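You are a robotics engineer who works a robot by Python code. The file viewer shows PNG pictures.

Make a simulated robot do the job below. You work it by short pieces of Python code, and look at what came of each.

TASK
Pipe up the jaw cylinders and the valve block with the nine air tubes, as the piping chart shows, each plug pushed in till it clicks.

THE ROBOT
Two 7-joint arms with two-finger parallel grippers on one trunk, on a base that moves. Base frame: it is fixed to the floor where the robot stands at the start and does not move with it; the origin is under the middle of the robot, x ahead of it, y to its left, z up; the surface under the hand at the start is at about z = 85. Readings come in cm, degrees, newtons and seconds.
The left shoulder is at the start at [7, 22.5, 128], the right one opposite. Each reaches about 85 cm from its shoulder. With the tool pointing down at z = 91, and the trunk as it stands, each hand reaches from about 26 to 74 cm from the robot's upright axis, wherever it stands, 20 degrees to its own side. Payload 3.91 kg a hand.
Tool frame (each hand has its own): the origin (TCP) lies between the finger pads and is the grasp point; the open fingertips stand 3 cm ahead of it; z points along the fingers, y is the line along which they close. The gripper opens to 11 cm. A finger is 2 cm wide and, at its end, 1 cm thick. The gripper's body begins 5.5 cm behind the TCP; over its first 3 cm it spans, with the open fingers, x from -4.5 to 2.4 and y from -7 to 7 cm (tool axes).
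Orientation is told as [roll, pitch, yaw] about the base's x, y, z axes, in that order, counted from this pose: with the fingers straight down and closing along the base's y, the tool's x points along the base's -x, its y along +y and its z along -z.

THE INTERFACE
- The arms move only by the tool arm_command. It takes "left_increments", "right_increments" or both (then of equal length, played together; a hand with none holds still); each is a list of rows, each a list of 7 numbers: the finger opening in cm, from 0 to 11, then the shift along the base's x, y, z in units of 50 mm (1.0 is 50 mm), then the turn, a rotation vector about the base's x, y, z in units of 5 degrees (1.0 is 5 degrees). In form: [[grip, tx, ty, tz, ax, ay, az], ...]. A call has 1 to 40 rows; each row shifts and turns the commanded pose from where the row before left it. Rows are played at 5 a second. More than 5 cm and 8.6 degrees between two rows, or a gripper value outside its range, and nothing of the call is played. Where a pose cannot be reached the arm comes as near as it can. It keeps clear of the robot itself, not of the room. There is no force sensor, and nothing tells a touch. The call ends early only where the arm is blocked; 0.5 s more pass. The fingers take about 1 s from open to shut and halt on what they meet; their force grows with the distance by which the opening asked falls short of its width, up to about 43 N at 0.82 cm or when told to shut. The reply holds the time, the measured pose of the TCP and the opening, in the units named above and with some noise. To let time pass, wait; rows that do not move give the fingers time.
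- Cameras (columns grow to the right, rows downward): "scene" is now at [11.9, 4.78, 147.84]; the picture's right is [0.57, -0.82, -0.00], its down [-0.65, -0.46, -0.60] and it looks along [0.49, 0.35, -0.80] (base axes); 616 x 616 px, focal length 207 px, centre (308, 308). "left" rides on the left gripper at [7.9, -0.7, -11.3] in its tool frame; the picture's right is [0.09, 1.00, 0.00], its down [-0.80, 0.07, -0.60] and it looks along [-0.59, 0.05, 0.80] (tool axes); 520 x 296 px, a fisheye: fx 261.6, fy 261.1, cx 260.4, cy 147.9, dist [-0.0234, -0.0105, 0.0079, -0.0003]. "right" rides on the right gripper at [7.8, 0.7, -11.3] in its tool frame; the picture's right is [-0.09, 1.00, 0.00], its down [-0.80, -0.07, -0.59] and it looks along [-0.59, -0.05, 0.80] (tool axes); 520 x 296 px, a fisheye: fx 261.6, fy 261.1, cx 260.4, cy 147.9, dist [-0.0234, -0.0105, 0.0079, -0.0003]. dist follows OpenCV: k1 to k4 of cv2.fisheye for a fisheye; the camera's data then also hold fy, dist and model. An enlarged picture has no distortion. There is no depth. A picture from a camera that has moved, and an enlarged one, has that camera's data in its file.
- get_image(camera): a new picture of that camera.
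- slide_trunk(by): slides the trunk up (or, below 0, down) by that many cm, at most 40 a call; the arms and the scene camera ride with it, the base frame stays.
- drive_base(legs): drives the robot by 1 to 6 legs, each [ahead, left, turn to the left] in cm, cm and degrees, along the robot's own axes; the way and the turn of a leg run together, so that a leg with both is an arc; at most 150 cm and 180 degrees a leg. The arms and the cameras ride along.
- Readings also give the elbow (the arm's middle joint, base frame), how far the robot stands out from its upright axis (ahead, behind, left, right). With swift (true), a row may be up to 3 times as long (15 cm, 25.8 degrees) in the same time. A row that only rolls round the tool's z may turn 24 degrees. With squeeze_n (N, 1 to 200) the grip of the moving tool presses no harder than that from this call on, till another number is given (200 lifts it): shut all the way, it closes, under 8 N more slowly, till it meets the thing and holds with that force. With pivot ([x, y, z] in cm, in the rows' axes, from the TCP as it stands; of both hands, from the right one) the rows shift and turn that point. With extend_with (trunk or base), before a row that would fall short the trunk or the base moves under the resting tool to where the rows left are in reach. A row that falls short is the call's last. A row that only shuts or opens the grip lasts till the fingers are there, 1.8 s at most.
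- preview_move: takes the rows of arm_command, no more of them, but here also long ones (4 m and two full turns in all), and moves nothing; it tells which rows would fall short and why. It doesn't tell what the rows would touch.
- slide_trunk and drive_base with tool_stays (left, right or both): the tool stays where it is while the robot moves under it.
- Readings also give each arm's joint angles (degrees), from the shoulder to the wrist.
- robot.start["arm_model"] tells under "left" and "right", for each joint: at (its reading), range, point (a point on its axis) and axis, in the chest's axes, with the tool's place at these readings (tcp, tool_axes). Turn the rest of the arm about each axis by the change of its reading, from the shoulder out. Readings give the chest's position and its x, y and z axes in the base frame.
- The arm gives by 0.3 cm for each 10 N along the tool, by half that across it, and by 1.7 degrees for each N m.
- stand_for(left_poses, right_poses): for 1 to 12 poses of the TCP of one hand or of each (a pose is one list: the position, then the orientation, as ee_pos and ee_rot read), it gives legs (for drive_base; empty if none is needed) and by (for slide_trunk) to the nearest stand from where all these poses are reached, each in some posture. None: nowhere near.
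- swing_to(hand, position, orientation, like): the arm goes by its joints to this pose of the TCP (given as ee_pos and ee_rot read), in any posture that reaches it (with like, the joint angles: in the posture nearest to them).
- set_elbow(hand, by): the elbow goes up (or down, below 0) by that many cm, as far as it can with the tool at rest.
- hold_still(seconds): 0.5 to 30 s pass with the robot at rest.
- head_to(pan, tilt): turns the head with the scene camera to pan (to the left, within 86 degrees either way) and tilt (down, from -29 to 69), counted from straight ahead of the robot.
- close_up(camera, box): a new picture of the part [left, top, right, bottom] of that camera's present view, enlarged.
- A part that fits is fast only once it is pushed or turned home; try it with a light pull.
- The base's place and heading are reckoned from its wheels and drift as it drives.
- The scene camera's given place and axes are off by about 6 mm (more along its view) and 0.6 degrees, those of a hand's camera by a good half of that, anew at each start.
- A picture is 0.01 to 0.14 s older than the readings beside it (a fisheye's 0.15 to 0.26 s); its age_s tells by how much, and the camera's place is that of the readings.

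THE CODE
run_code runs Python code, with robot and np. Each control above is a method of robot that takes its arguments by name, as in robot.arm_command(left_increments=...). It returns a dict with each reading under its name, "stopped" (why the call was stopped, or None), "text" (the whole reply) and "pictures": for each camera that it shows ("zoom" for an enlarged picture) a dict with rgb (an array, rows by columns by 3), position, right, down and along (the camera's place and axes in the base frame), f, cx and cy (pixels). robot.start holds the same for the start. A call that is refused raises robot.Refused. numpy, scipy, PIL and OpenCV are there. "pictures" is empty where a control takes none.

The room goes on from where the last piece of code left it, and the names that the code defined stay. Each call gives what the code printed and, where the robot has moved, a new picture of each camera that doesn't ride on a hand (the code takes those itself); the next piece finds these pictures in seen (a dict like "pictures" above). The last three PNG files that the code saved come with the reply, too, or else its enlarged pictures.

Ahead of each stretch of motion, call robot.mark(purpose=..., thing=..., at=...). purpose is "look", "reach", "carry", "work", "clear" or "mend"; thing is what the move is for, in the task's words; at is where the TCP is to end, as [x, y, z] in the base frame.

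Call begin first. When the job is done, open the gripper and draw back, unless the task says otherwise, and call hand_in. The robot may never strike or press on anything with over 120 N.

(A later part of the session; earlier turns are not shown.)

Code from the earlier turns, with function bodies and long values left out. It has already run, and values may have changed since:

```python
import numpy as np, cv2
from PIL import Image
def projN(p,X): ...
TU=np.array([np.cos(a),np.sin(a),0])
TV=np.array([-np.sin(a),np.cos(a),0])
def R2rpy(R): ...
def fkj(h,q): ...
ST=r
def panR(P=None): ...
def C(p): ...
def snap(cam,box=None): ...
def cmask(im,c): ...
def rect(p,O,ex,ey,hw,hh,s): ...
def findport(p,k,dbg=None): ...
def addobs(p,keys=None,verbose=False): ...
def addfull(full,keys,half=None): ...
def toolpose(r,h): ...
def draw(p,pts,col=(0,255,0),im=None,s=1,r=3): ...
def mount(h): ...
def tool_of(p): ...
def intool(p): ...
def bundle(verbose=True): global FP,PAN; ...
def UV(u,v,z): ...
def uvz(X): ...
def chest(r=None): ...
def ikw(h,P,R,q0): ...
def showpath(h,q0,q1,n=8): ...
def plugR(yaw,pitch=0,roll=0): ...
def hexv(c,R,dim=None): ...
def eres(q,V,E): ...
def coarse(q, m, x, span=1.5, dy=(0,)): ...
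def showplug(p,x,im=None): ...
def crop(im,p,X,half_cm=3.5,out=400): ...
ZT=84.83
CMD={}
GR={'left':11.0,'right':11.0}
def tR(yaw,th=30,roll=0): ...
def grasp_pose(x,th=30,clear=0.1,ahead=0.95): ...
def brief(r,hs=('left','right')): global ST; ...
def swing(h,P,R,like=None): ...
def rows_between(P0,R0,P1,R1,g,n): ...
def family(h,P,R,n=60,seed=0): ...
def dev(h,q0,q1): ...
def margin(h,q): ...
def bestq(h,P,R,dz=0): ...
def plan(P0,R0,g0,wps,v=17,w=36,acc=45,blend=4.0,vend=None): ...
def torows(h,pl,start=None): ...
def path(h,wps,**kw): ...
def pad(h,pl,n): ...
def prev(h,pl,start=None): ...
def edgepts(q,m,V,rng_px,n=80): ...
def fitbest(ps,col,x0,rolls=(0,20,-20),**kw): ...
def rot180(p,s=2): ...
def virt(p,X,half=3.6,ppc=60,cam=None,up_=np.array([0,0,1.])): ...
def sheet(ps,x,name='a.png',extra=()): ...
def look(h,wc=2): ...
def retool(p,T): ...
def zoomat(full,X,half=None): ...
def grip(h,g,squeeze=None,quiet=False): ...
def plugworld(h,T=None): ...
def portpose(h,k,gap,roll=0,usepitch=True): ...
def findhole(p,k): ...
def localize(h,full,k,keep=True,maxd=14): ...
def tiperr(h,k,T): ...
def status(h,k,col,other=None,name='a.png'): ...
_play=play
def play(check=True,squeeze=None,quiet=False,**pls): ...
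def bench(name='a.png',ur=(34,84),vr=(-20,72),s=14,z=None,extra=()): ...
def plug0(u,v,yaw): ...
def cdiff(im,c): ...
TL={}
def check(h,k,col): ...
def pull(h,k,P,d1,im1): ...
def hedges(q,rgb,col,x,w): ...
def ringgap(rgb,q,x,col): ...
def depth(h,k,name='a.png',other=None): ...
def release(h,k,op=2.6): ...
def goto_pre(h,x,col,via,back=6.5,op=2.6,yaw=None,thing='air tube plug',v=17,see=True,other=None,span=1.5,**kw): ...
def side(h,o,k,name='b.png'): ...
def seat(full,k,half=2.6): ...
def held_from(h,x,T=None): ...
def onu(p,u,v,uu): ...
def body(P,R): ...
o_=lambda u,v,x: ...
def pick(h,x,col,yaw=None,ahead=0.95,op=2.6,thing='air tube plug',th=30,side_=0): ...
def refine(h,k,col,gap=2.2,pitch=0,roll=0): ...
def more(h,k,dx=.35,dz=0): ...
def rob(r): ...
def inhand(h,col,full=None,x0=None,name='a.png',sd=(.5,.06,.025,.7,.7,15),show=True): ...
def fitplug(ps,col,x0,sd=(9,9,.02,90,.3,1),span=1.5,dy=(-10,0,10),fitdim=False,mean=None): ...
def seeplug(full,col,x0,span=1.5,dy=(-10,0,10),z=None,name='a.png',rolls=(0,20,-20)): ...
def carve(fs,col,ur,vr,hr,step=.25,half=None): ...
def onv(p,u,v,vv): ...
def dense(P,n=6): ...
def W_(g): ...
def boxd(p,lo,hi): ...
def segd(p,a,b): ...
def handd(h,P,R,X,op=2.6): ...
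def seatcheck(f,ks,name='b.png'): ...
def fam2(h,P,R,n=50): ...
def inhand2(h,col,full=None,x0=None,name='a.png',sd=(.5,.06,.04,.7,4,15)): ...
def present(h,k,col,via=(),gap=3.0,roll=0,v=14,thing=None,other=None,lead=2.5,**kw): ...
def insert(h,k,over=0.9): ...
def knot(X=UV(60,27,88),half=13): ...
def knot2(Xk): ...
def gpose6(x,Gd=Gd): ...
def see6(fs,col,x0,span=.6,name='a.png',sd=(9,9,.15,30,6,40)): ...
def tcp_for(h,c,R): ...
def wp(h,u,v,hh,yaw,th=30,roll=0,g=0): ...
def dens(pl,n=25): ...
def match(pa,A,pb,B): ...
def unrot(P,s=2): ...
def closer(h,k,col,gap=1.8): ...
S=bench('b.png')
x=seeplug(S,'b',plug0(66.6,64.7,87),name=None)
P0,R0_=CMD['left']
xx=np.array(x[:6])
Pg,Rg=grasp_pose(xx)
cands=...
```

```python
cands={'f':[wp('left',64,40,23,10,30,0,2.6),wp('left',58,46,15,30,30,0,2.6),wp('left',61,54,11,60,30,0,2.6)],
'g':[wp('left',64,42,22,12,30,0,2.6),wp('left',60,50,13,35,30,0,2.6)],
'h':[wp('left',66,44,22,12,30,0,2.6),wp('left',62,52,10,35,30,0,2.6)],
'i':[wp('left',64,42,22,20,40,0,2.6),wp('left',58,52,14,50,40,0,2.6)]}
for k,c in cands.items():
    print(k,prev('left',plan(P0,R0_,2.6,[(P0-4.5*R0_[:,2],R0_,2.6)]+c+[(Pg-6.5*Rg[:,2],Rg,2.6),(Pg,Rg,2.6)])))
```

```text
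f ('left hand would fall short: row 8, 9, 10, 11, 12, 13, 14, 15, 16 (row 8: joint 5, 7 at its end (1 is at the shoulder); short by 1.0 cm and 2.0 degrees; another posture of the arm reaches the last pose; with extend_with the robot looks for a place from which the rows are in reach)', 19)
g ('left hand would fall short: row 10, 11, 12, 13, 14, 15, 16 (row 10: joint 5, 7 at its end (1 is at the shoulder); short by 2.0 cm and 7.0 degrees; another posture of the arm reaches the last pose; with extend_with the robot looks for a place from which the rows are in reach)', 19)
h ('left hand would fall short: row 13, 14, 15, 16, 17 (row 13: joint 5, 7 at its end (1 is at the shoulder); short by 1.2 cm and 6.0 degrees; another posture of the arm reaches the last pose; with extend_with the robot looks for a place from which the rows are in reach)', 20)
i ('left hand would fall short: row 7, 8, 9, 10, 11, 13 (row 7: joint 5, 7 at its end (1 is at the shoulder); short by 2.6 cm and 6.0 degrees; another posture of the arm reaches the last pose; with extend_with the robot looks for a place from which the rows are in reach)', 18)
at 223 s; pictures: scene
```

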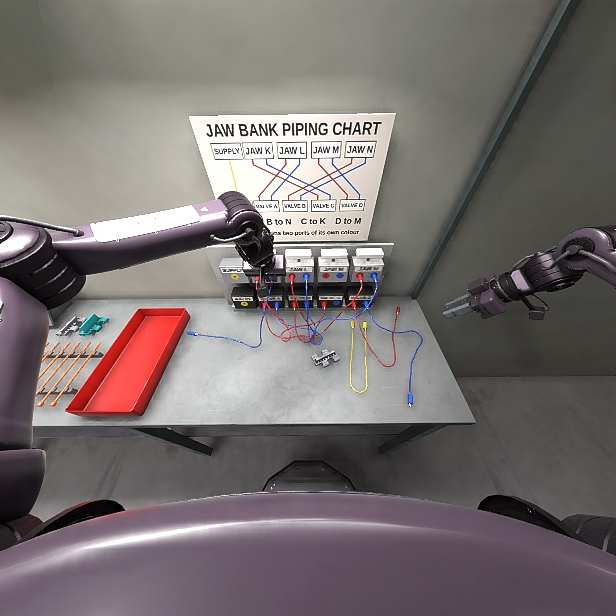

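```python
def swingsim(h,qa,qb,n=8):
    c,A=chest();m=mount(h)[0]
    for s in np.linspace(0,1,n+1):
        p,R,J,_=fkj(h,qa+(qb-qa)*s);p=c+A@p;R=A@R
        print(round(s,2),'tip',(uvz(p+3*R[:,2])-[0,0,ZT]).round(0),'cam',(uvz(p+R@m)-[0,0,ZT]).round(0),'elb',(uvz(c+A@J[3])-[0,0,ZT]).round(0))
Pa,Ra,_=wp('left',67,46,22,11,33,0,2.6)
qa,e,_=ikw('left',Pa,Ra,np.array(ST['left_joint angles']));print(qa.round(0),e)
Pb=Pg-8*Rg[:,2]
for like in ([21,26,-16,79,9,-91,74],[30,28,-12,70,-61,-88,135],[40,36,-30,70,-78,-75,155]):
    qb,e,_=ikw('left',Pb,Rg,np.array(like,float));print(qb.round(0),e);swingsim('left',qa,qb)
```

```text
[102.  56. -95. 110. -72. -19. 143.] 2.774758085844075e-14
[  23.   27.  -18.   91.    9. -103.   74.] 2.2469334198890888e-14
0.0 tip [67. 46. 22.] cam [52. 45. 30.] elb [34. 69. 46.]
0.12 tip [72. 41. 24.] cam [56. 41. 29.] elb [36. 68. 44.]
0.25 tip [76. 37. 27.] cam [59. 38. 29.] elb [37. 67. 40.]
0.38 tip [79. 37. 30.] cam [62. 36. 29.] elb [38. 65. 37.]
0.5 tip [80. 39. 30.] cam [65. 35. 29.] elb [37. 64. 33.]
0.62 tip [81. 44. 28.] cam [66. 37. 27.] elb [36. 63. 29.]
0.75 tip [79. 50. 23.] cam [66. 40. 25.] elb [34. 61. 25.]
0.88 tip [74. 56. 16.] cam [65. 43. 21.] elb [32. 60. 22.]
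1.0 tip [65. 61.  8.] cam [62. 47. 16.] elb [28. 59. 19.]
[  22.   22.   -8.   91.  -22. -103.   96.] 1.7404671430534633e-14
0.0 tip [67. 46. 22.] cam [52. 45. 30.] elb [34. 69. 46.]
0.12 tip [71. 41. 24.] cam [56. 41. 29.] elb [36. 68. 44.]
0.25 tip [75. 38. 27.] cam [59. 38. 29.] elb [38. 66. 40.]
0.38 tip [77. 37. 29.] cam [61. 36. 30.] elb [38. 65. 37.]
0.5 tip [79. 39. 30.] cam [63. 35. 29.] elb [38. 63. 33.]
0.62 tip [80. 43. 28.] cam [65. 36. 28.] elb [37. 61. 28.]
0.75 tip [78. 49. 23.] cam [66. 39. 26.] elb [35. 60. 24.]
0.88 tip [73. 55. 16.] cam [65. 43. 21.] elb [32. 58. 21.]
1.0 tip [65. 61.  8.] cam [62. 47. 16.] elb [28. 57. 18.]
[  22.   22.   -7.   90.  -24. -103.   97.] 2.5618982671915014e-14
0.0 tip [67. 46. 22.] cam [52. 45. 30.] elb [34. 69. 46.]
0.12 tip [71. 41. 24.] cam [56. 41. 29.] elb [36. 68. 44.]
0.25 tip [75. 38. 27.] cam [59. 38. 29.] elb [38. 66. 40.]
0.38 tip [77. 37. 29.] cam [61. 36. 30.] elb [38. 65. 37.]
0.5 tip [79. 39. 30.] cam [63. 35. 30.] elb [38. 63. 33.]
0.62 tip [80. 43. 28.] cam [65. 36. 28.] elb [37. 61. 28.]
0.75 tip [78. 49. 23.] cam [66. 39. 26.] elb [35. 60. 24.]
0.88 tip [73. 55. 16.] cam [65. 43. 21.] elb [32. 58. 21.]
1.0 tip [65. 61.  8.] cam [62. 47. 16.] elb [28. 56. 18.]
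at 223 s; pictures: none, as the robot has not moved
```

```python
import itertools
for (hh,th,ro) in itertools.product((7,5),(32,42),(0,-12)):
    c=[wp('left',67,46,22,11,33,0,2.6),wp('left',66,58,hh+3,32,th,ro,2.6),wp('left',66,61,hh,62,th,ro,2.6)]
    t,n=prev('left',plan(P0,R0_,2.6,[(P0-4.5*R0_[:,2],R0_,2.6)]+c+[(Pg-4*Rg[:,2],Rg,2.6),(Pg,Rg,2.6)]));print(hh,th,ro,n,t[:150])
Pm,Rm,_=wp('left',66,59,10,42,33,0,2.6);fam2('left',Pm,Rm,80)
```

```text
7 32 0 21 left hand would fall short: row 16, 17, 18 (row 16: joint 5, 7 at its end (1 is at the shoulder); short by 0.3 cm and 3.0 degrees; another posture of 
7 32 -12 21 left hand would fall short: row 18, 19 (row 18: joint 5, 7 at its end (1 is at the shoulder); short by 0.9 cm and 7.0 degrees; another posture of the 
7 42 0 21 left hand would fall short: row 16, 17, 18 (row 16: joint 5, 7 at its end (1 is at the shoulder); short by 0.7 cm and 7.0 degrees; another posture of 
7 42 -12 21 every row is in reach
5 32 0 21 left hand would fall short: row 17, 18 (row 17: joint 5, 7 at its end (1 is at the shoulder); short by 0.4 cm and 6.0 degrees; another posture of the 
5 32 -12 22 left hand would fall short: row 19, 20 (row 19: joint 5, 7 at its end (1 is at the shoulder); short by 0.4 cm and 7.0 degrees; another posture of the 
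5 42 0 22 left hand would fall short: row 18, 19 (row 18: joint 5, 7 at its end (1 is at the shoulder); short by 0.4 cm and 6.0 degrees; another posture of the 
5 42 -12 22 left hand would fall short: row 19 (row 19: joint 5, 7 at its end (1 is at the shoulder); short by 0.4 cm and 7.0 degrees; another posture of the arm 
   [  9.  17.   3. 107.  -5. -88.  36.] elbow z 100
   [  9.  17.   1. 107.   3. -88.  30.] elbow z 100
   [ 10.  18.  -4. 106.  24. -88.  13.] elbow z 100
   [ 14.  16.  11. 103. -53. -88.  75.] elbow z 100
   [ 14.  18. -11. 103.  55. -88. -12.] elbow z 100
   [ 20.  17. -15.  98.  82. -88. -37.] elbow z 101
   [ 19.  17.  11.  98. -80. -88.  99.] elbow z 102
   [ 31. -21.  22.  98.  82. -54. -78.] elbow z 105
   [ 44.  55. -41.  98. -81. -52. 144.] elbow z 115
   [ 59.  60. -62.  99. -75. -45. 150.] elbow z 120
   [ 72.  61. -79. 100. -71. -40. 153.] elbow z 123
   [ 87.  61. -99. 101. -67. -35. 158.] elbow z 127
   [  95.   60. -109.  101.  -64.  -32.  160.] elbow z 128
   [ 116.   50. -139.  103.  -53.  -23.  170.] elbow z 135
   [-61. 132.  36. 104. -50. -21. 172.] elbow z 136
at 223 s; pictures: scene
```

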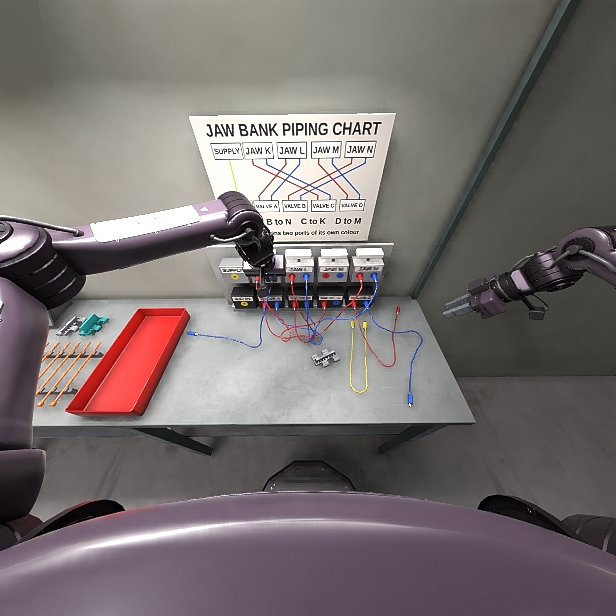

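```python
c=[wp('left',67,46,22,11,33,0,2.6),wp('left',66,58,10,32,42,-12,2.6),wp('left',66,61,7,62,42,-12,2.6)]
w=release('left','Kb')
wps=[(P0-4.5*R0_[:,2],R0_,2.6)]+c+[(Pg-4*Rg[:,2],Rg,2.6)]
pl=path('left',wps);t,n=prev('left',pl);print(t)
if t.startswith('every'):
    robot.mark(purpose='reach',thing='second plug of the blue air tube from jaw K',at=Pg.tolist())
    play(left=pl)
    x=seeplug(look('left'),'b',x)
```

```text
every row is in reach
t 228.2 stopped None chest z 127.44
  left [64.94 60.54 92.7 ] [-8.7, -35.3, 77.7] open 2.65 err [-0.57 -0.54  1.21] [  4.   -8.1 -10.1] q [ 42  45 -42  86 -85 -68 174] elb [ 32.  66. 112.]
plug [66.16 64.02 85.44] [90.3  -0.19  5.4 ] [66] 0.005
at 228 s; pictures: scene, a.png
```

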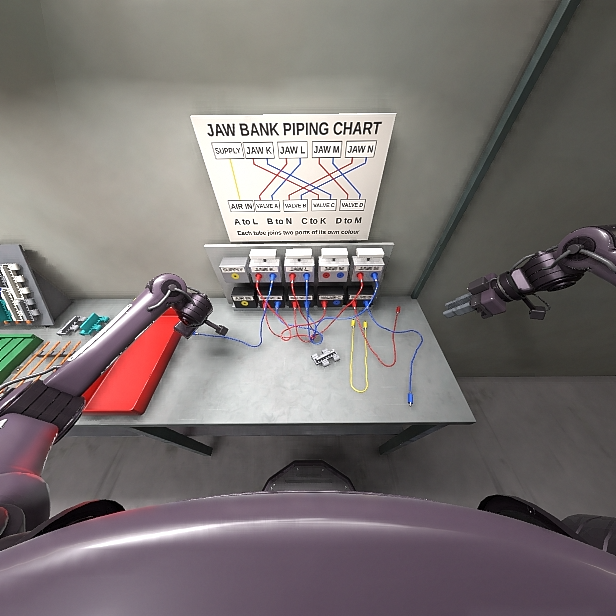

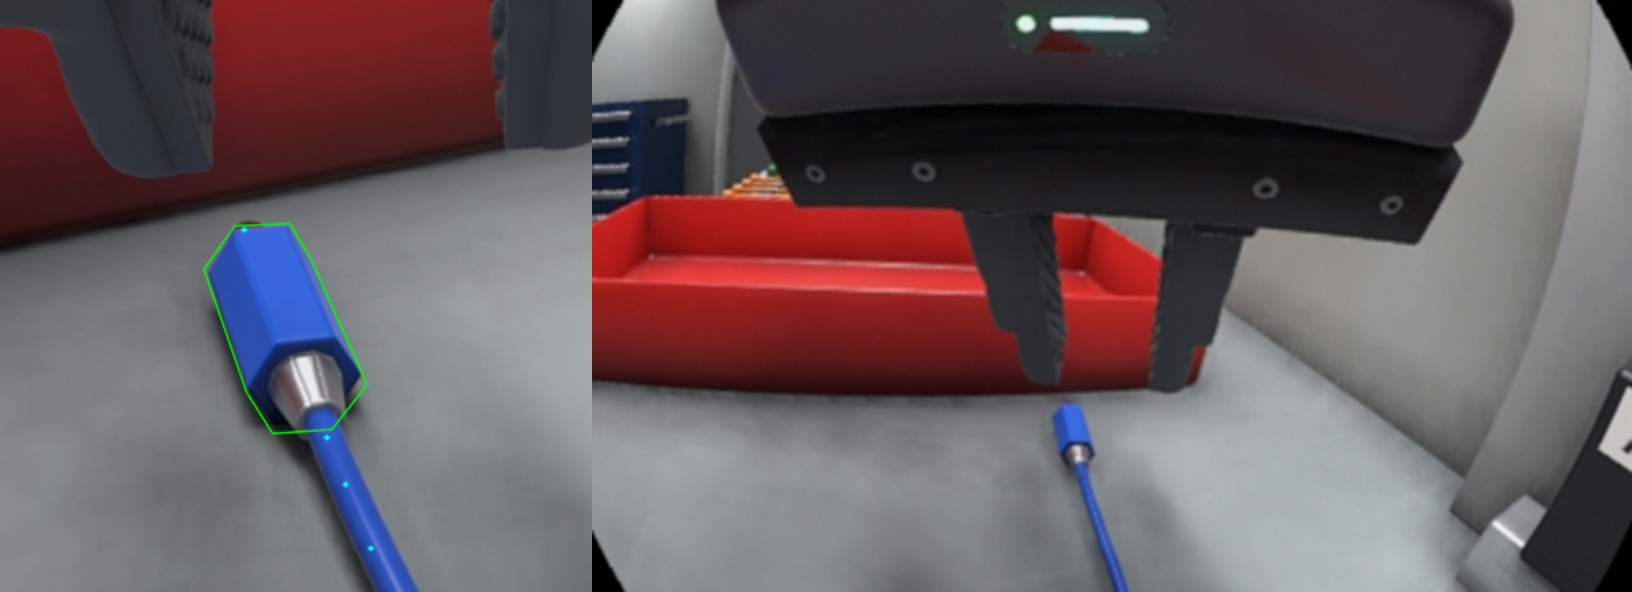

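```python
print(ST['text'])
for P,R,g in pl[-4:]:print(uvz(P),R2rpy(R))
```

```text
t: 228.2
left_ee_pos: [53.44, 70.9, 92.7]
left_ee_rot: [-8.7, -35.3, 77.7]
left_opening: 2.65
left_joint angles: [42.3, 45.3, -41.7, 85.9, -85.0, -67.5, 173.9]
left_elbow: [19.68, 70.87, 112.2]
left hand out of reach, approached as far as the arm can: row 18 (row 18: joint 5, 7 at its end (1 is at the shoulder); short by 0.6 cm and 7.0 degrees)
right_ee_pos: [63.07, -8.09, 104.15]
right_ee_rot: [-0.2, -30.0, 68.0]
right_opening: 2.6
right_joint angles: [91.7, 77.0, -91.3, 82.9, -70.7, 23.5, 41.8]
right_elbow: [28.74, -23.0, 127.59]
left joints allow a turn about the tool's z of: [360.0, -190.0]
trunk travel left (down, up): [-77.0, 17.0]
robot x, y, heading: [4.55, 24.31, 9.5]
stands out: [59.9, 26.5, 50.8, 57.1]
chest position: [4.92, 24.43, 127.44]
chest axes: [[0.9855, 0.1698, -0.0036], [-0.1698, 0.9855, 0.0007], [0.0036, 0.0, 1.0]]
head pan, tilt: [-0.1, 48.1]
[64.87 60.29 92.83] [ -8.38 -35.39  77.33]
[65.19 60.69 92.16] [ -4.19 -32.6   80.16]
[65.41 60.96 91.7 ] [ -1.29 -30.78  82.19]
[65.51 61.08 91.49] [  0.   -30.    83.11]
at 228 s; pictures: none, as the robot has not moved
```

```python
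CMD['left']=(pl[-4][0].copy(),pl[-4][1].copy())
robot.mark(purpose='reach',thing='second plug of the blue air tube from jaw K',at=Pg.tolist())
r=robot.set_elbow(hand='left',by=-8);brief(r,['left']);print([l for l in r['text'].split('\n') if 'elbow' in l or 'reach' in l])
```

```text
t 229.7 stopped None chest z 127.53
  left [64.94 60.46 92.67] [-8.7, -35.4, 77.8] open 2.65 err [ 0.07  0.17 -0.16] [-0.  -0.3  0.3] q [ 22  32 -11  91 -63 -86 134] elb [ 27.  62. 105.]
['left_elbow: [16.01, 65.29, 104.61]', 'right_elbow: [28.71, -23.2, 127.49]']
at 230 s; pictures: scene
```

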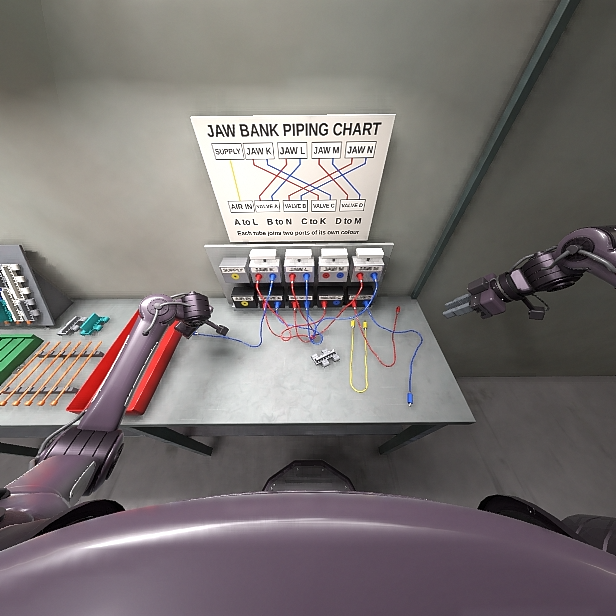

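```python
x=seeplug(look('left',wc=0),'b',x,name=None)
xh=pick('left',x,'b',yaw=x[3]-2,thing='second plug of the blue air tube from jaw K')
```

```text
plug [66.57 64.74 85.44] [87.45  0.23 -3.63] [65] 0.007
at grasp [0.14 0.15 0.11] [ 30.  28. -12.  71. -57. -89. 132.]
plug [66.58 64.72 85.44] [87.55  0.4   3.99] [68] 0.012
before closing [-0.21  0.09 -0.15] [2.2  0.23 4.15]
t 231.9 stopped None chest z 127.61
  left [66.22 63.27 88.09] [-0.1, -30.3, 85.4] open 1.24 err [0.05 0.06 0.06] [ 0.3 -0.1 -0.1] q [ 30  28 -12  71 -57 -89 132] elb [ 31.  59. 105.]
in hand [-0.18  0.01 -0.14] [-0.5  1.1  3. ] 40 of 40
at 232 s; pictures: scene, c.png
```

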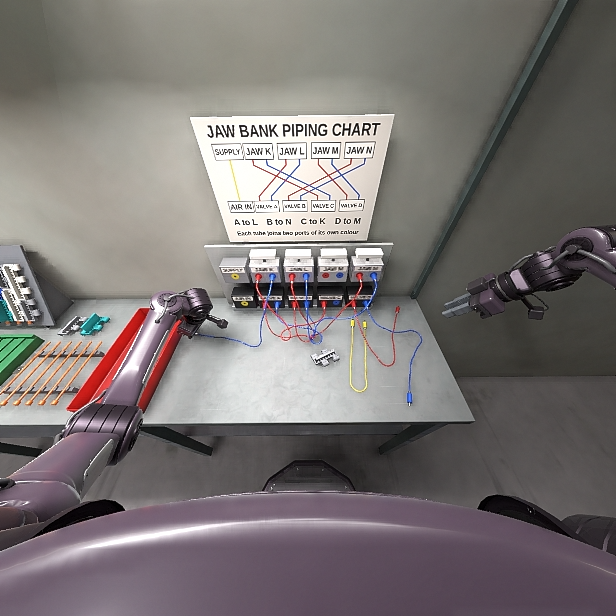

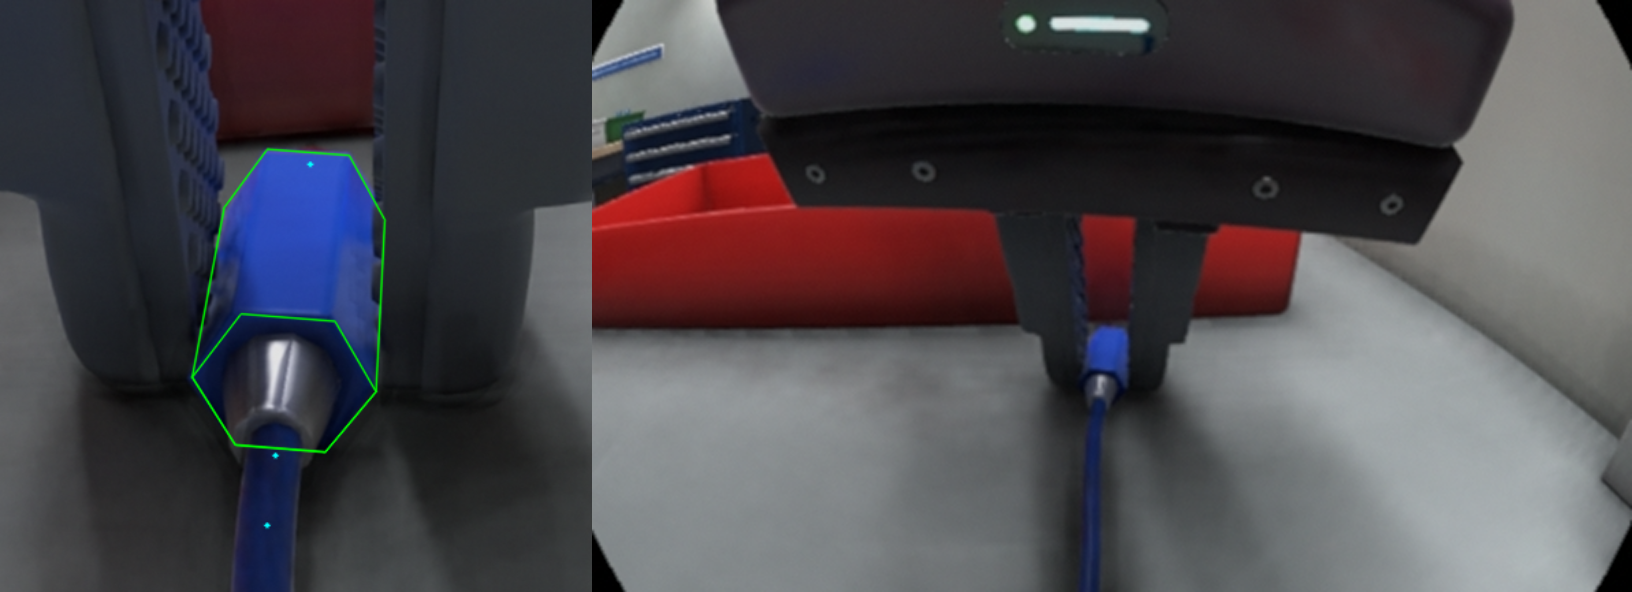

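```python
via=[wp('left',65.5,62,8,76,33),wp('left',65,50,19,30,40),wp('left',66,34,24.5,0,37),wp('left',68,19,23.5,3,33,-5),wp('left',70.4,13,16,9,30,-13)]
P,R=portpose('left','Cb',2.6,-16,False);P2,_=portpose('left','Cb',-.9,-16,False)
t,n=prev('left',path('left',via,v=15));print(t,n)
if t.startswith('every'):
    robot.mark(purpose='carry',thing='blue air tube plug to valve C',at=P.tolist())
    play(left=path('left',via,v=15));print([l for l in ST['text'].split('\n') if 'reach' in l])
    Lf=look('left');S=snap('scene');Xk=UV(63,22,ZT+10)
    va=virt(zoomat(S,Xk,72),Xk,20,20);Rf=look('right');vb=virt(zoomat(Rf,Xk,90),Xk,16,25)
    Image.fromarray(np.hstack([va['rgb'],vb['rgb']])).save('b.png');Image.fromarray(rot180(Lf,2)).save('a.png')
```

```text
left hand would fall short: row 14, 15 (row 14: the arm would meet the robot's body; short by 0.7 cm and 1.0 degrees; another posture of the arm reaches the last pose; with extend_with the robot looks for a place from which the rows are in reach) 25
at 232 s; pictures: scene
```

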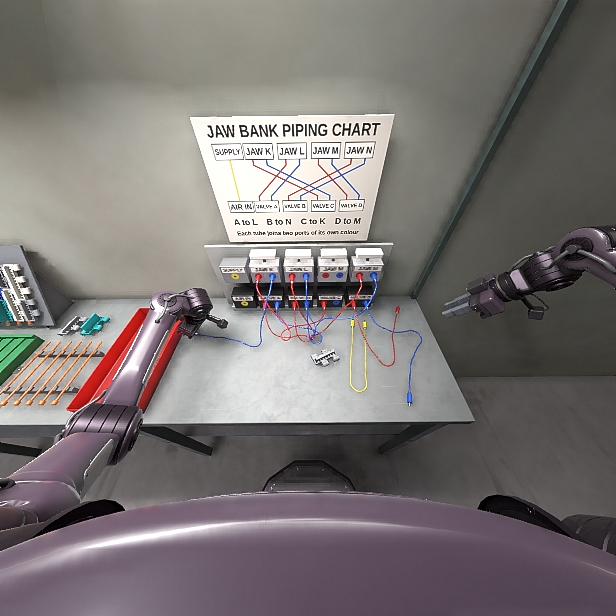

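```python
import re
_play0=_play
def _play(check=True,squeeze=None,quiet=False,**pls):
    r=_play0(check=check,squeeze=squeeze,quiet=quiet,**pls)
    m=re.search(r'(left|right) hand out of reach.*?row (\d+)',r['text'])
    if m:
        i=int(m.group(2))-1
        for h,p in pls.items():e=p[min(i,len(p)-1)];CMD[h]=(e[0].copy(),e[1].copy());GR[h]=e[2]
        raise RuntimeError('ended short: '+m.group(0))
    return r
res={}
for (y1,th1,y2,th2,ro) in itertools.product((15,30),(32,40),(0,10),(30,37),(0,-10)):
    via=[wp('left',65.5,62,8,72,33),wp('left',66,49,19,y1,th1),wp('left',66.5,34,24,y2,th2,ro),wp('left',68.5,20,23.5,6,32,ro),wp('left',70.4,13,16,9,30,-13)]
    t,n=prev('left',path('left',via+[(P,R,0),(P2,R,0)],v=15));res[(y1,th1,y2,th2,ro)]=t;print((y1,th1,y2,th2,ro),n,t[:110])
```

```text
(15, 32, 0, 30, 0) 30 left hand would fall short: row 11, 12, 13, 14, 15, 16 (row 11: the arm would meet the robot's body; short by 
(15, 32, 0, 30, -10) 30 left hand would fall short: row 11, 12, 13, 14, 15, 16 (row 11: the arm would meet the robot's body; short by 
(15, 32, 0, 37, 0) 30 left hand would fall short: row 11, 14, 15 (row 11: the arm would meet the robot's body; short by 1.7 cm and 5
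(15, 32, 0, 37, -10) 30 left hand would fall short: row 11, 12, 13, 14, 15, 16 (row 11: the arm would meet the robot's body; short by 
(15, 32, 10, 30, 0) 30 left hand would fall short: row 11 (row 11: the arm would meet the robot's body; short by 1.7 cm and 5.0 degre
(15, 32, 10, 30, -10) 30 left hand would fall short: row 11, 12, 13, 14, 15, 16 (row 11: the arm would meet the robot's body; short by 
(15, 32, 10, 37, 0) 30 left hand would fall short: row 11 (row 11: the arm would meet the robot's body; short by 1.7 cm and 5.0 degre
(15, 32, 10, 37, -10) 30 left hand would fall short: row 11 (row 11: the arm would meet the robot's body; short by 1.5 cm and 5.0 degre
(15, 40, 0, 30, 0) 30 left hand would fall short: row 13, 14, 15, 16 (row 13: the arm would meet the robot's body; short by 1.0 cm a
(15, 40, 0, 30, -10) 30 left hand would fall short: row 13, 14, 15, 16 (row 13: the arm would meet the robot's body; short by 1.9 cm a
(15, 40, 0, 37, 0) 30 left hand would fall short: row 14, 15, 16 (row 14: the arm would meet the robot's body; short by 1.0 cm and 1
(15, 40, 0, 37, -10) 30 left hand would fall short: row 13, 14, 15, 16 (row 13: the arm would meet the robot's body; short by 0.7 cm a
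(15, 40, 10, 30, 0) 30 left hand would fall short: row 14, 15, 16 (row 14: the arm would meet the robot's body; short by 1.0 cm and 1
(15, 40, 10, 30, -10) 30 left hand would fall short: row 13, 14, 15, 16 (row 13: the arm would meet the robot's body; short by 1.0 cm a
(15, 40, 10, 37, 0) 30 every row is in reach
(15, 40, 10, 37, -10) 30 left hand would fall short: row 23, 24, 25, 26, 27, 28, 29, 30 (row 23: the arm would meet the robot's body; s
(30, 32, 0, 30, 0) 28 left hand would fall short: row 12, 13, 14 (row 12: the arm would meet the robot's body; short by 1.9 cm and 4
(30, 32, 0, 30, -10) 28 left hand would fall short: row 11, 12, 13, 14 (row 11: the arm would meet the robot's body; short by 0.9 cm a
(30, 32, 0, 37, 0) 28 left hand would fall short: row 13, 14 (row 13: the arm would meet the robot's body; short by 2.0 cm and 4.0 d
(30, 32, 0, 37, -10) 28 left hand would fall short: row 12, 13, 14 (row 12: the arm would meet the robot's body; short by 1.8 cm and 4
(30, 32, 10, 30, 0) 28 left hand would fall short: row 14 (row 14: the arm would meet the robot's body; short by 1.4 cm and 2.0 degre
(30, 32, 10, 30, -10) 28 left hand would fall short: row 13, 14 (row 13: the arm would meet the robot's body; short by 2.7 cm and 4.0 d
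(30, 32, 10, 37, 0) 28 every row is in reach
(30, 32, 10, 37, -10) 28 left hand would fall short: row 21, 22, 23, 24, 25, 26, 27, 28 (row 21: the arm would meet the robot's body; s
(30, 40, 0, 30, 0) 28 left hand would fall short: row 13, 14 (row 13: the arm would meet the robot's body; short by 2.9 cm and 6.0 d
(30, 40, 0, 30, -10) 28 left hand would fall short: row 12, 13, 14 (row 12: the arm would meet the robot's body; short by 1.0 cm and 2
(30, 40, 0, 37, 0) 28 left hand would fall short: row 14 (row 14: the arm would meet the robot's body; short by 2.6 cm and 5.0 degre
(30, 40, 0, 37, -10) 28 left hand would fall short: row 13, 14 (row 13: the arm would meet the robot's body; short by 2.0 cm and 4.0 d
(30, 40, 10, 30, 0) 28 left hand would fall short: row 14 (row 14: the arm would meet the robot's body; short by 0.8 cm and 1.0 degre
(30, 40, 10, 30, -10) 28 left hand would fall short: row 13, 14 (row 13: the arm would meet the robot's body; short by 0.5 cm and 1.0 d
(30, 40, 10, 37, 0) 28 every row is in reach
(30, 40, 10, 37, -10) 28 left hand would fall short: row 21, 22, 23, 24, 25, 26, 27, 28 (row 21: the arm would meet the robot's body; s
at 232 s; pictures: scene
```

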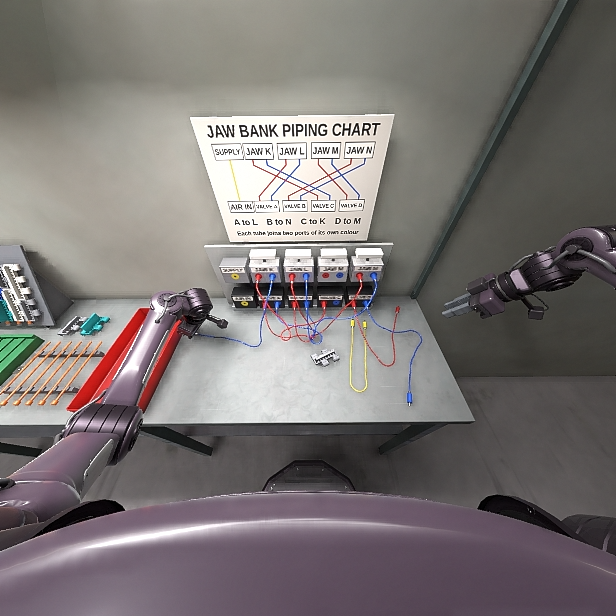

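```python
via=[wp('left',65.5,62,8,72,33),wp('left',66,49,19,30,40),wp('left',66.5,34,24,10,37,0),wp('left',68.5,20,23.5,6,32,0),wp('left',70.4,13,16,9,30,-13)]
robot.mark(purpose='carry',thing='blue air tube plug to valve C',at=P.tolist())
try:play(left=path('left',via,v=15))
except RuntimeError as e:print(e)
Lf=look('left');S=snap('scene');Xk=UV(63,22,ZT+10)
va=virt(zoomat(S,Xk,72),Xk,20,20);Rf=look('right');vb=virt(zoomat(Rf,Xk,90),Xk,16,25)
Image.fromarray(np.hstack([va['rgb'],vb['rgb']])).save('b.png');Image.fromarray(rot180(Lf,2)).save('a.png')
```

```text
t 237.2 stopped None chest z 127.5
  left [ 69.33  13.65 103.08] [-15.2, -29.0, 16.4] open 1.24 err [ 0.33  0.03 -0.37] [-0.3  0.1 -0.1] q [ 37 -12 -28  80 -29 -85  64] elb [ 34.  38. 105.]
at 237 s; pictures: scene, b.png, a.png
```

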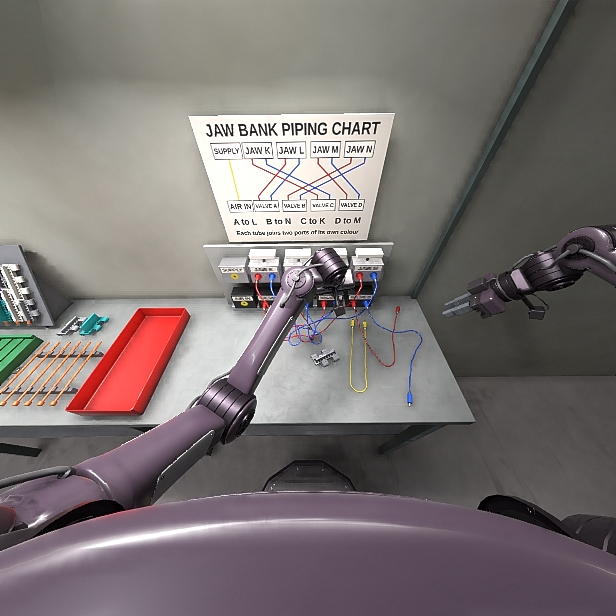

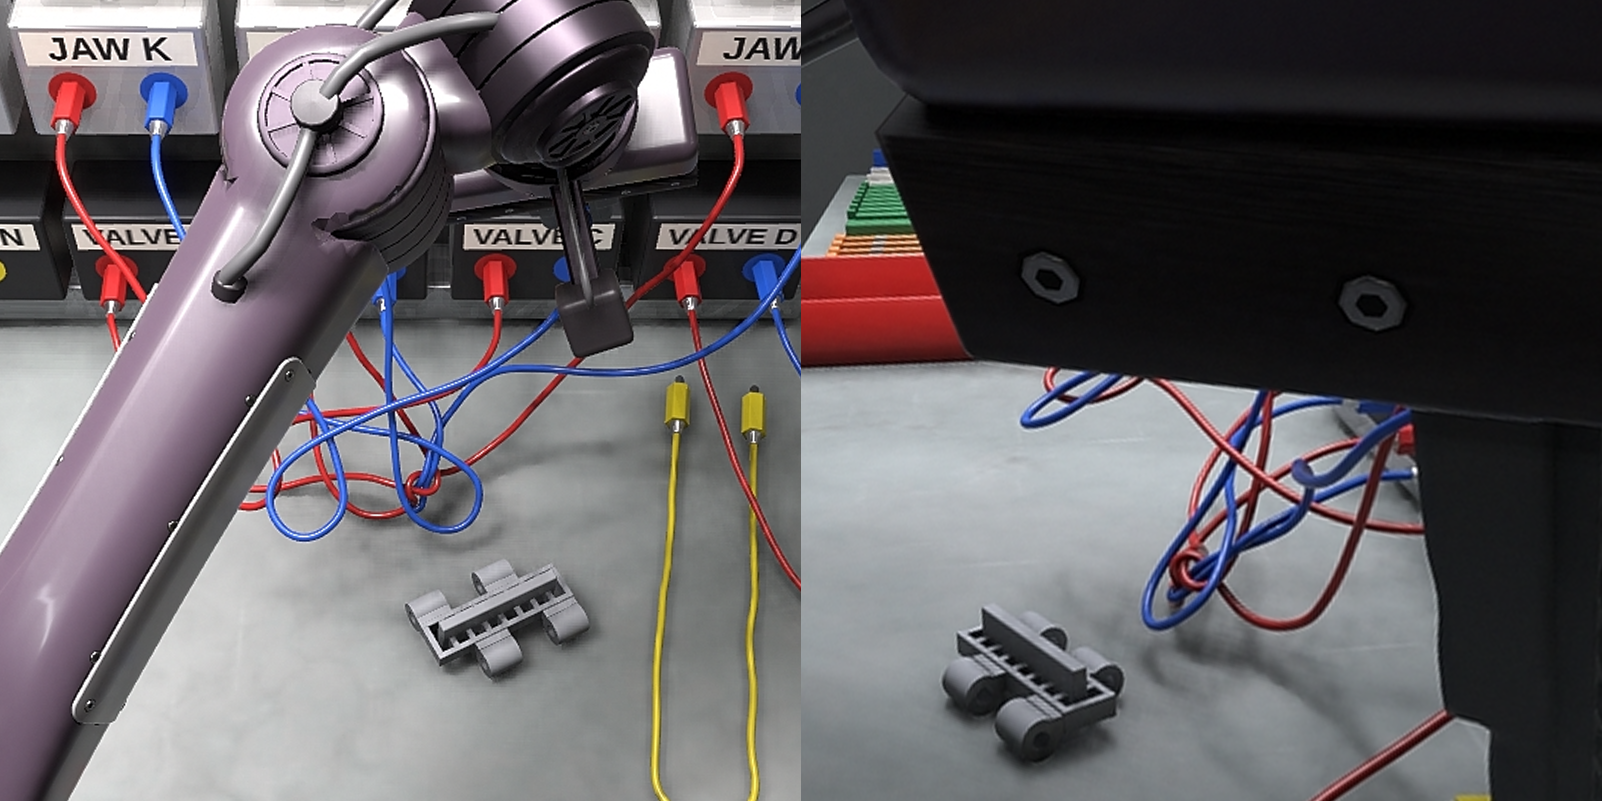

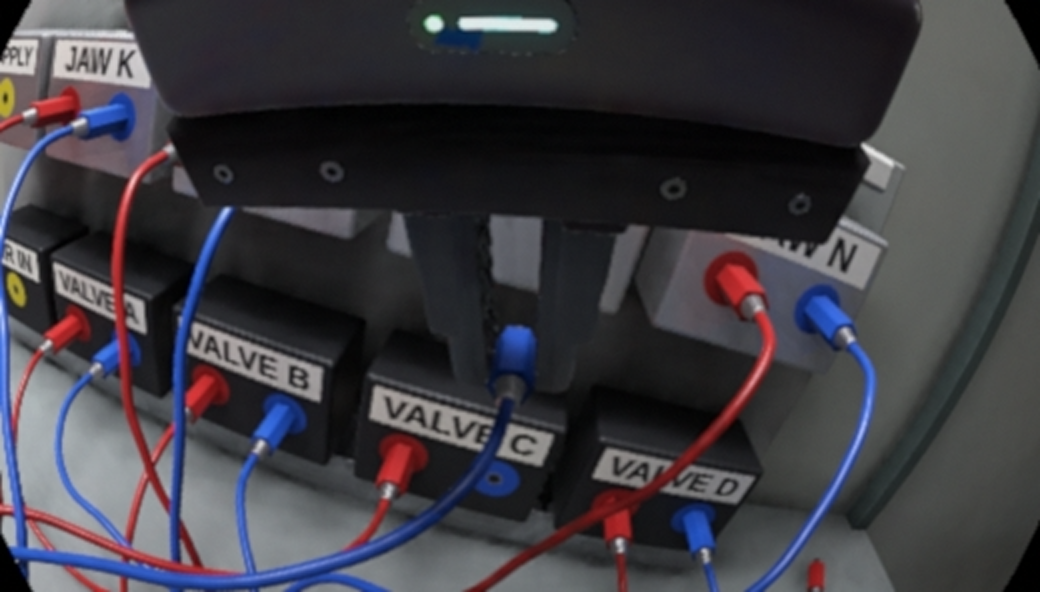

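```python
xn=present('left','Cb','b',via=[wp('left',71,12.2,9.5,9.5,30,-16)],roll=-16,v=9,lead=.4,gap=2.4,thing='blue air tube plug to valve C')
```

```text
t 239.1 stopped None chest z 127.5
  left [70.54 12.66 93.07] [-18.6, -28.8, 18.6] open 1.24 err [ 0.12  0.14 -0.48] [-0.2 -0.  -0.1] q [ 35  -7 -37  70 -21 -67  65] elb [ 34.  41. 104.]
in hand [-0.21  0.01 -0.14] [-0.8  1.6  0.3] 38 of 41
ports ['Cb', 'Dr', 'Db'] shift [ 0.03  0.02 -0.18] [-0.03  0.01  0.06] res 0.4
tip-port [-1.31  0.08 -0.37] angles [-0.13  1.2 ]
at 239 s; pictures: scene, a.png
```

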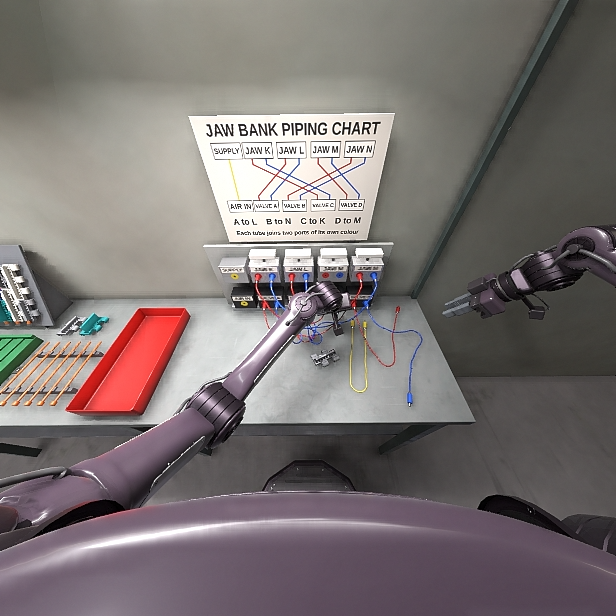

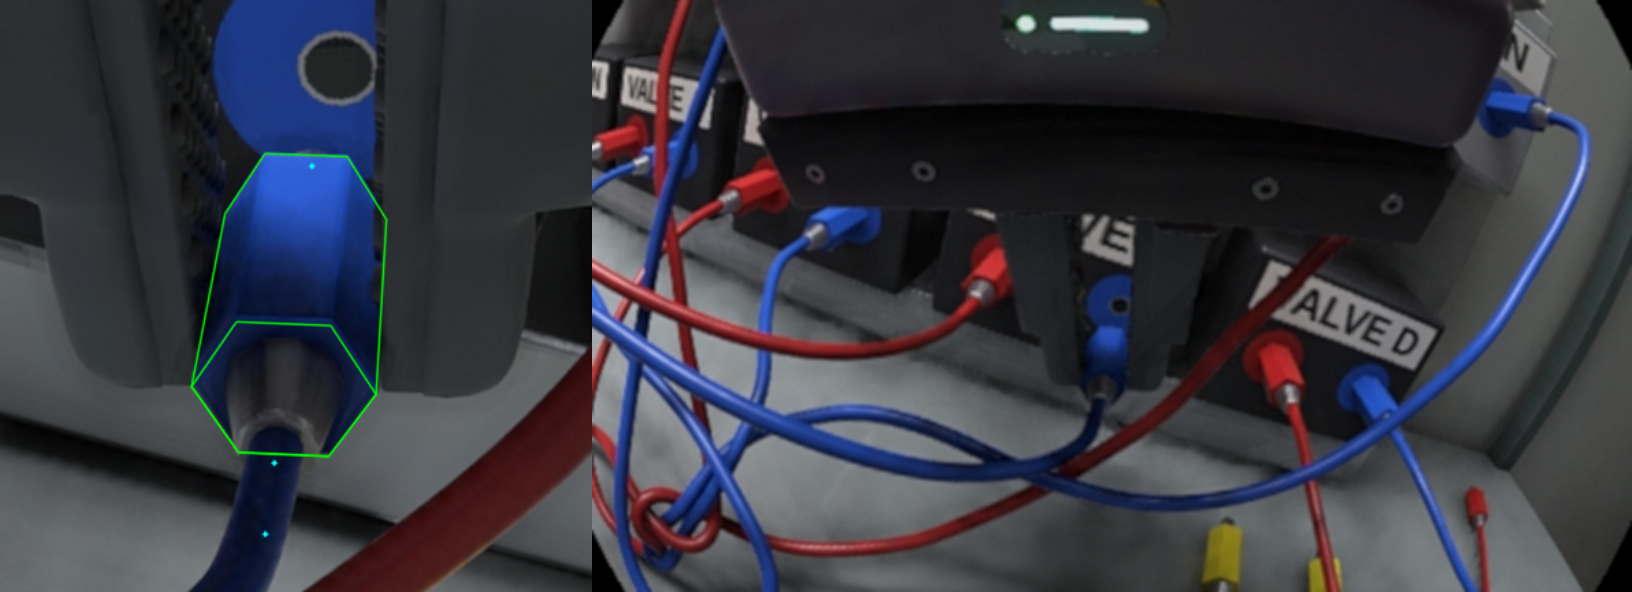

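```python
def closer(h,k,col,gap=1.7,k_=.6):
    d,a=tiperr(h,k,TL[h]);P0,R0_=CMD[h];d=d*[1,k_,k_];P=P0-panR()@d-(gap-1)*panR()[:,0]
    play(quiet=True,**{h:path(h,[(P,R0_,0)],v=4)});check(h,k,col);return tiperr(h,k,TL[h])[0]
d=closer('left','Cb','b')
if np.abs(d[1:]).max()<.25: ok=insert('left','Cb')
```

```text
in hand [-0.21  0.01 -0.14] [-0.8  1.6  0.4] 36 of 40
ports ['Cb', 'Dr', 'Db'] shift [ 0.02  0.08 -0.19] [0.01 0.02 0.04] res 0.2
tip-port [-0.75  0.07 -0.2 ] angles [-0.15  1.21]
ports ['Bb', 'Cr', 'Dr', 'Db'] shift [-0.14 -0.01 -0.07] [-0.    0.02  0.02] res 0.3
tip-port [ 1.28 -0.01 -0.1 ] angles [-0.33  0.39] give [ 0.61 -0.12  0.52] ring gap px, slip px (np.float64(45.4), np.float64(2.0))
ports ['Bb', 'Cr', 'Dr', 'Db'] shift [-0.02 -0.01 -0.1 ] [ 0.16  0.03 -0.05] res 0.4
tip-port [ 1.28 -0.02 -0.09] angles [0.12 1.12] give [-0.34 -0.1   0.55] ring gap px, slip px (np.float64(45.8), np.float64(1.7))
HOLDS
at 242 s; pictures: scene, a.png
```

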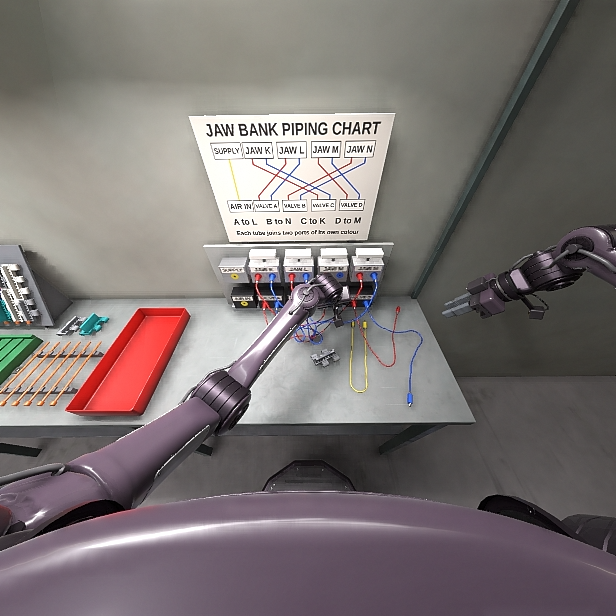

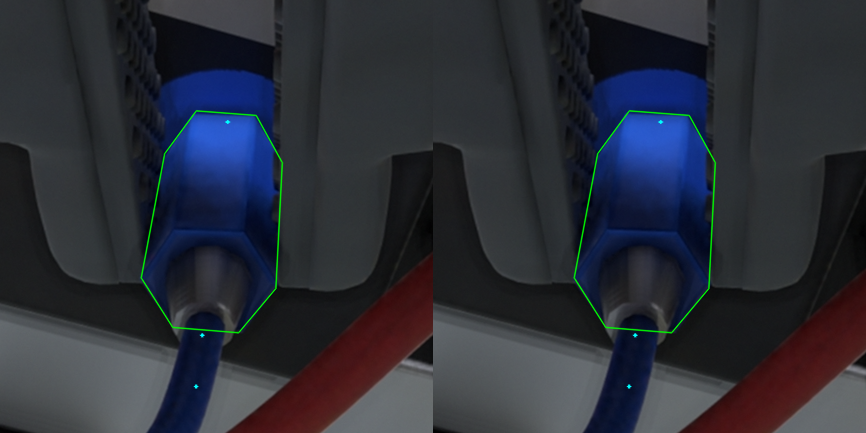

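```python
S=bench('b.png',ur=(36,80),vr=(-20,26),s=22)
P0,R0_=CMD['left']
Rg=tR(-85,0);Pg=UV(44.7,7.3,ZT+3.0)
fam2('left',Pg,Rg)
for k,c in {'a':[wp('left',70,14,20,9,30,-10,2.2),wp('left',58,12,20,-25,22,-5,2.2),wp('left',47,8.5,13,-70,8,0,2.2)],
            'b':[wp('left',70,14,20,9,30,0,2.2),wp('left',60,12,20,-10,20,0,2.2),wp('left',49,9,14,-55,5,0,2.2)]}.items():
    print(k,prev('left',plan(P0,R0_,2.6,[(P0-4.5*R0_[:,2],R0_,2.6)]+c+[(Pg-6*Rg[:,2],Rg,2.2),(Pg,Rg,2.2)])))
```

```text
[  19.  -15.  -63.   80.   43. -106.  -73.] elbow z 101
   [  30.  -18.  -75.   69.   81. -115. -100.] elbow z 104
   [  77.  -16. -103.   71.  -77.   -9.   82.] elbow z 121
   [  89.  -20. -116.   75.  -65.    6.   91.] elbow z 126
   [  96.  -23. -123.   77.  -56.   13.   98.] elbow z 129
a ('every row is in reach', 22)
b ('every row is in reach', 22)
at 242 s; pictures: scene, b.png
```

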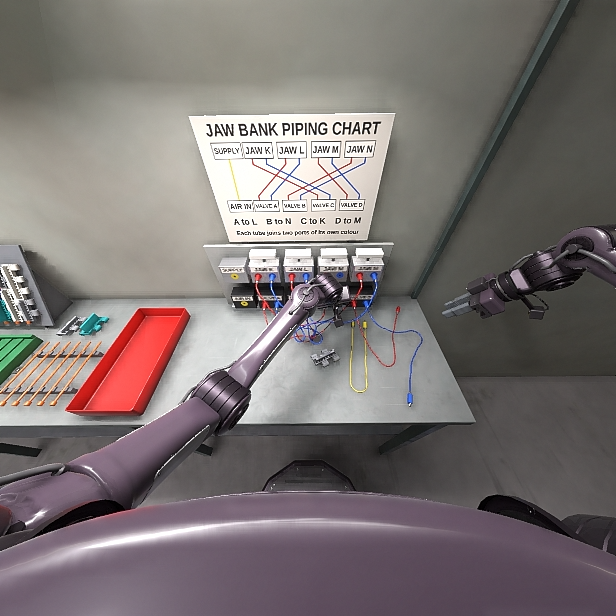

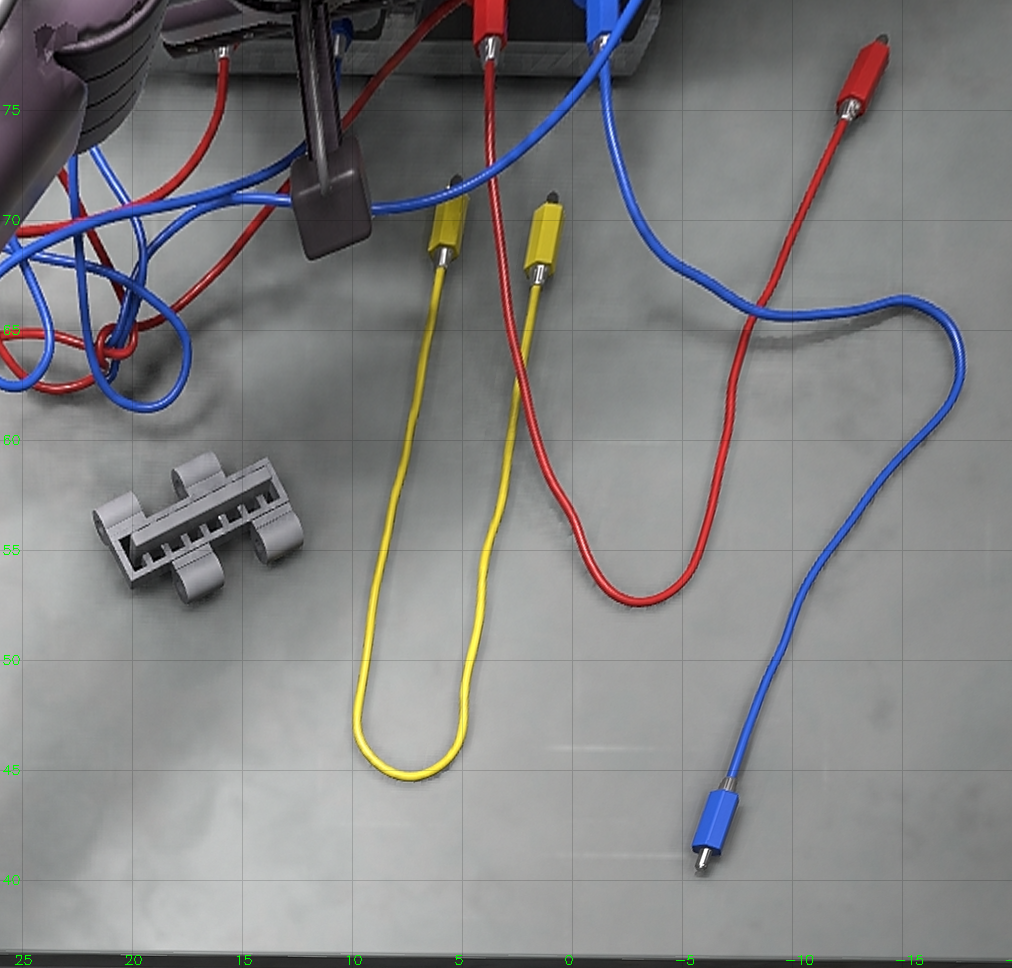

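```python
Rg=tR(-86,0);Pg=UV(44.75,7.3,ZT+3.0)
w=release('left','Cb')
c=[wp('left',70,14,20,9,30,-10,2.6),wp('left',58,12,20,-25,22,-5,2.6),wp('left',47,8.5,13,-70,8,0,2.2)]
robot.mark(purpose='reach',thing='yellow air tube, at its bend',at=Pg.tolist())
play(left=path('left',[w]+c+[(Pg-5*Rg[:,2],Rg,2.2)],v=17,w=40))
Lf=look('left',wc=0);S=snap('scene')
def topview(f,c,half=5,s=50,z=None):
    a=np.arange(-half,half,1/s);X=(c[0]-a)[:,None,None]*TU+(c[1]-a)[None,:,None]*TV+np.array([0,0,z or ZT+.2])
    zz=zoomat(f,UV(c[0],c[1],ZT),90 if f['cam']!='scene' else 40);uv=projN(C(zz),X).astype(np.float32);im=cv2.remap(zz['rgb'],uv[...,0],uv[...,1],cv2.INTER_CUBIC)
    n=len(a)//2;cv2.drawMarker(im,(n,n),(0,255,0),cv2.MARKER_CROSS,40,1);return im
Image.fromarray(np.hstack([topview(Lf,(44.75,7.3)),topview(S,(44.75,7.3))])).save('a.png');Image.fromarray(rot180(Lf,2)).save('b.png')
```

```text
t 248.9 stopped None chest z 127.47
  left [44.82  7.03 92.73] [-0.3, 0.2, -85.9] open 2.23 err [ 0.07 -0.27 -0.1 ] [0.2 0.3 0.1] q [  96  -19 -112   79  -68   10   93] elb [ 43.  34. 130.]
at 249 s; pictures: scene, a.png, b.png
```

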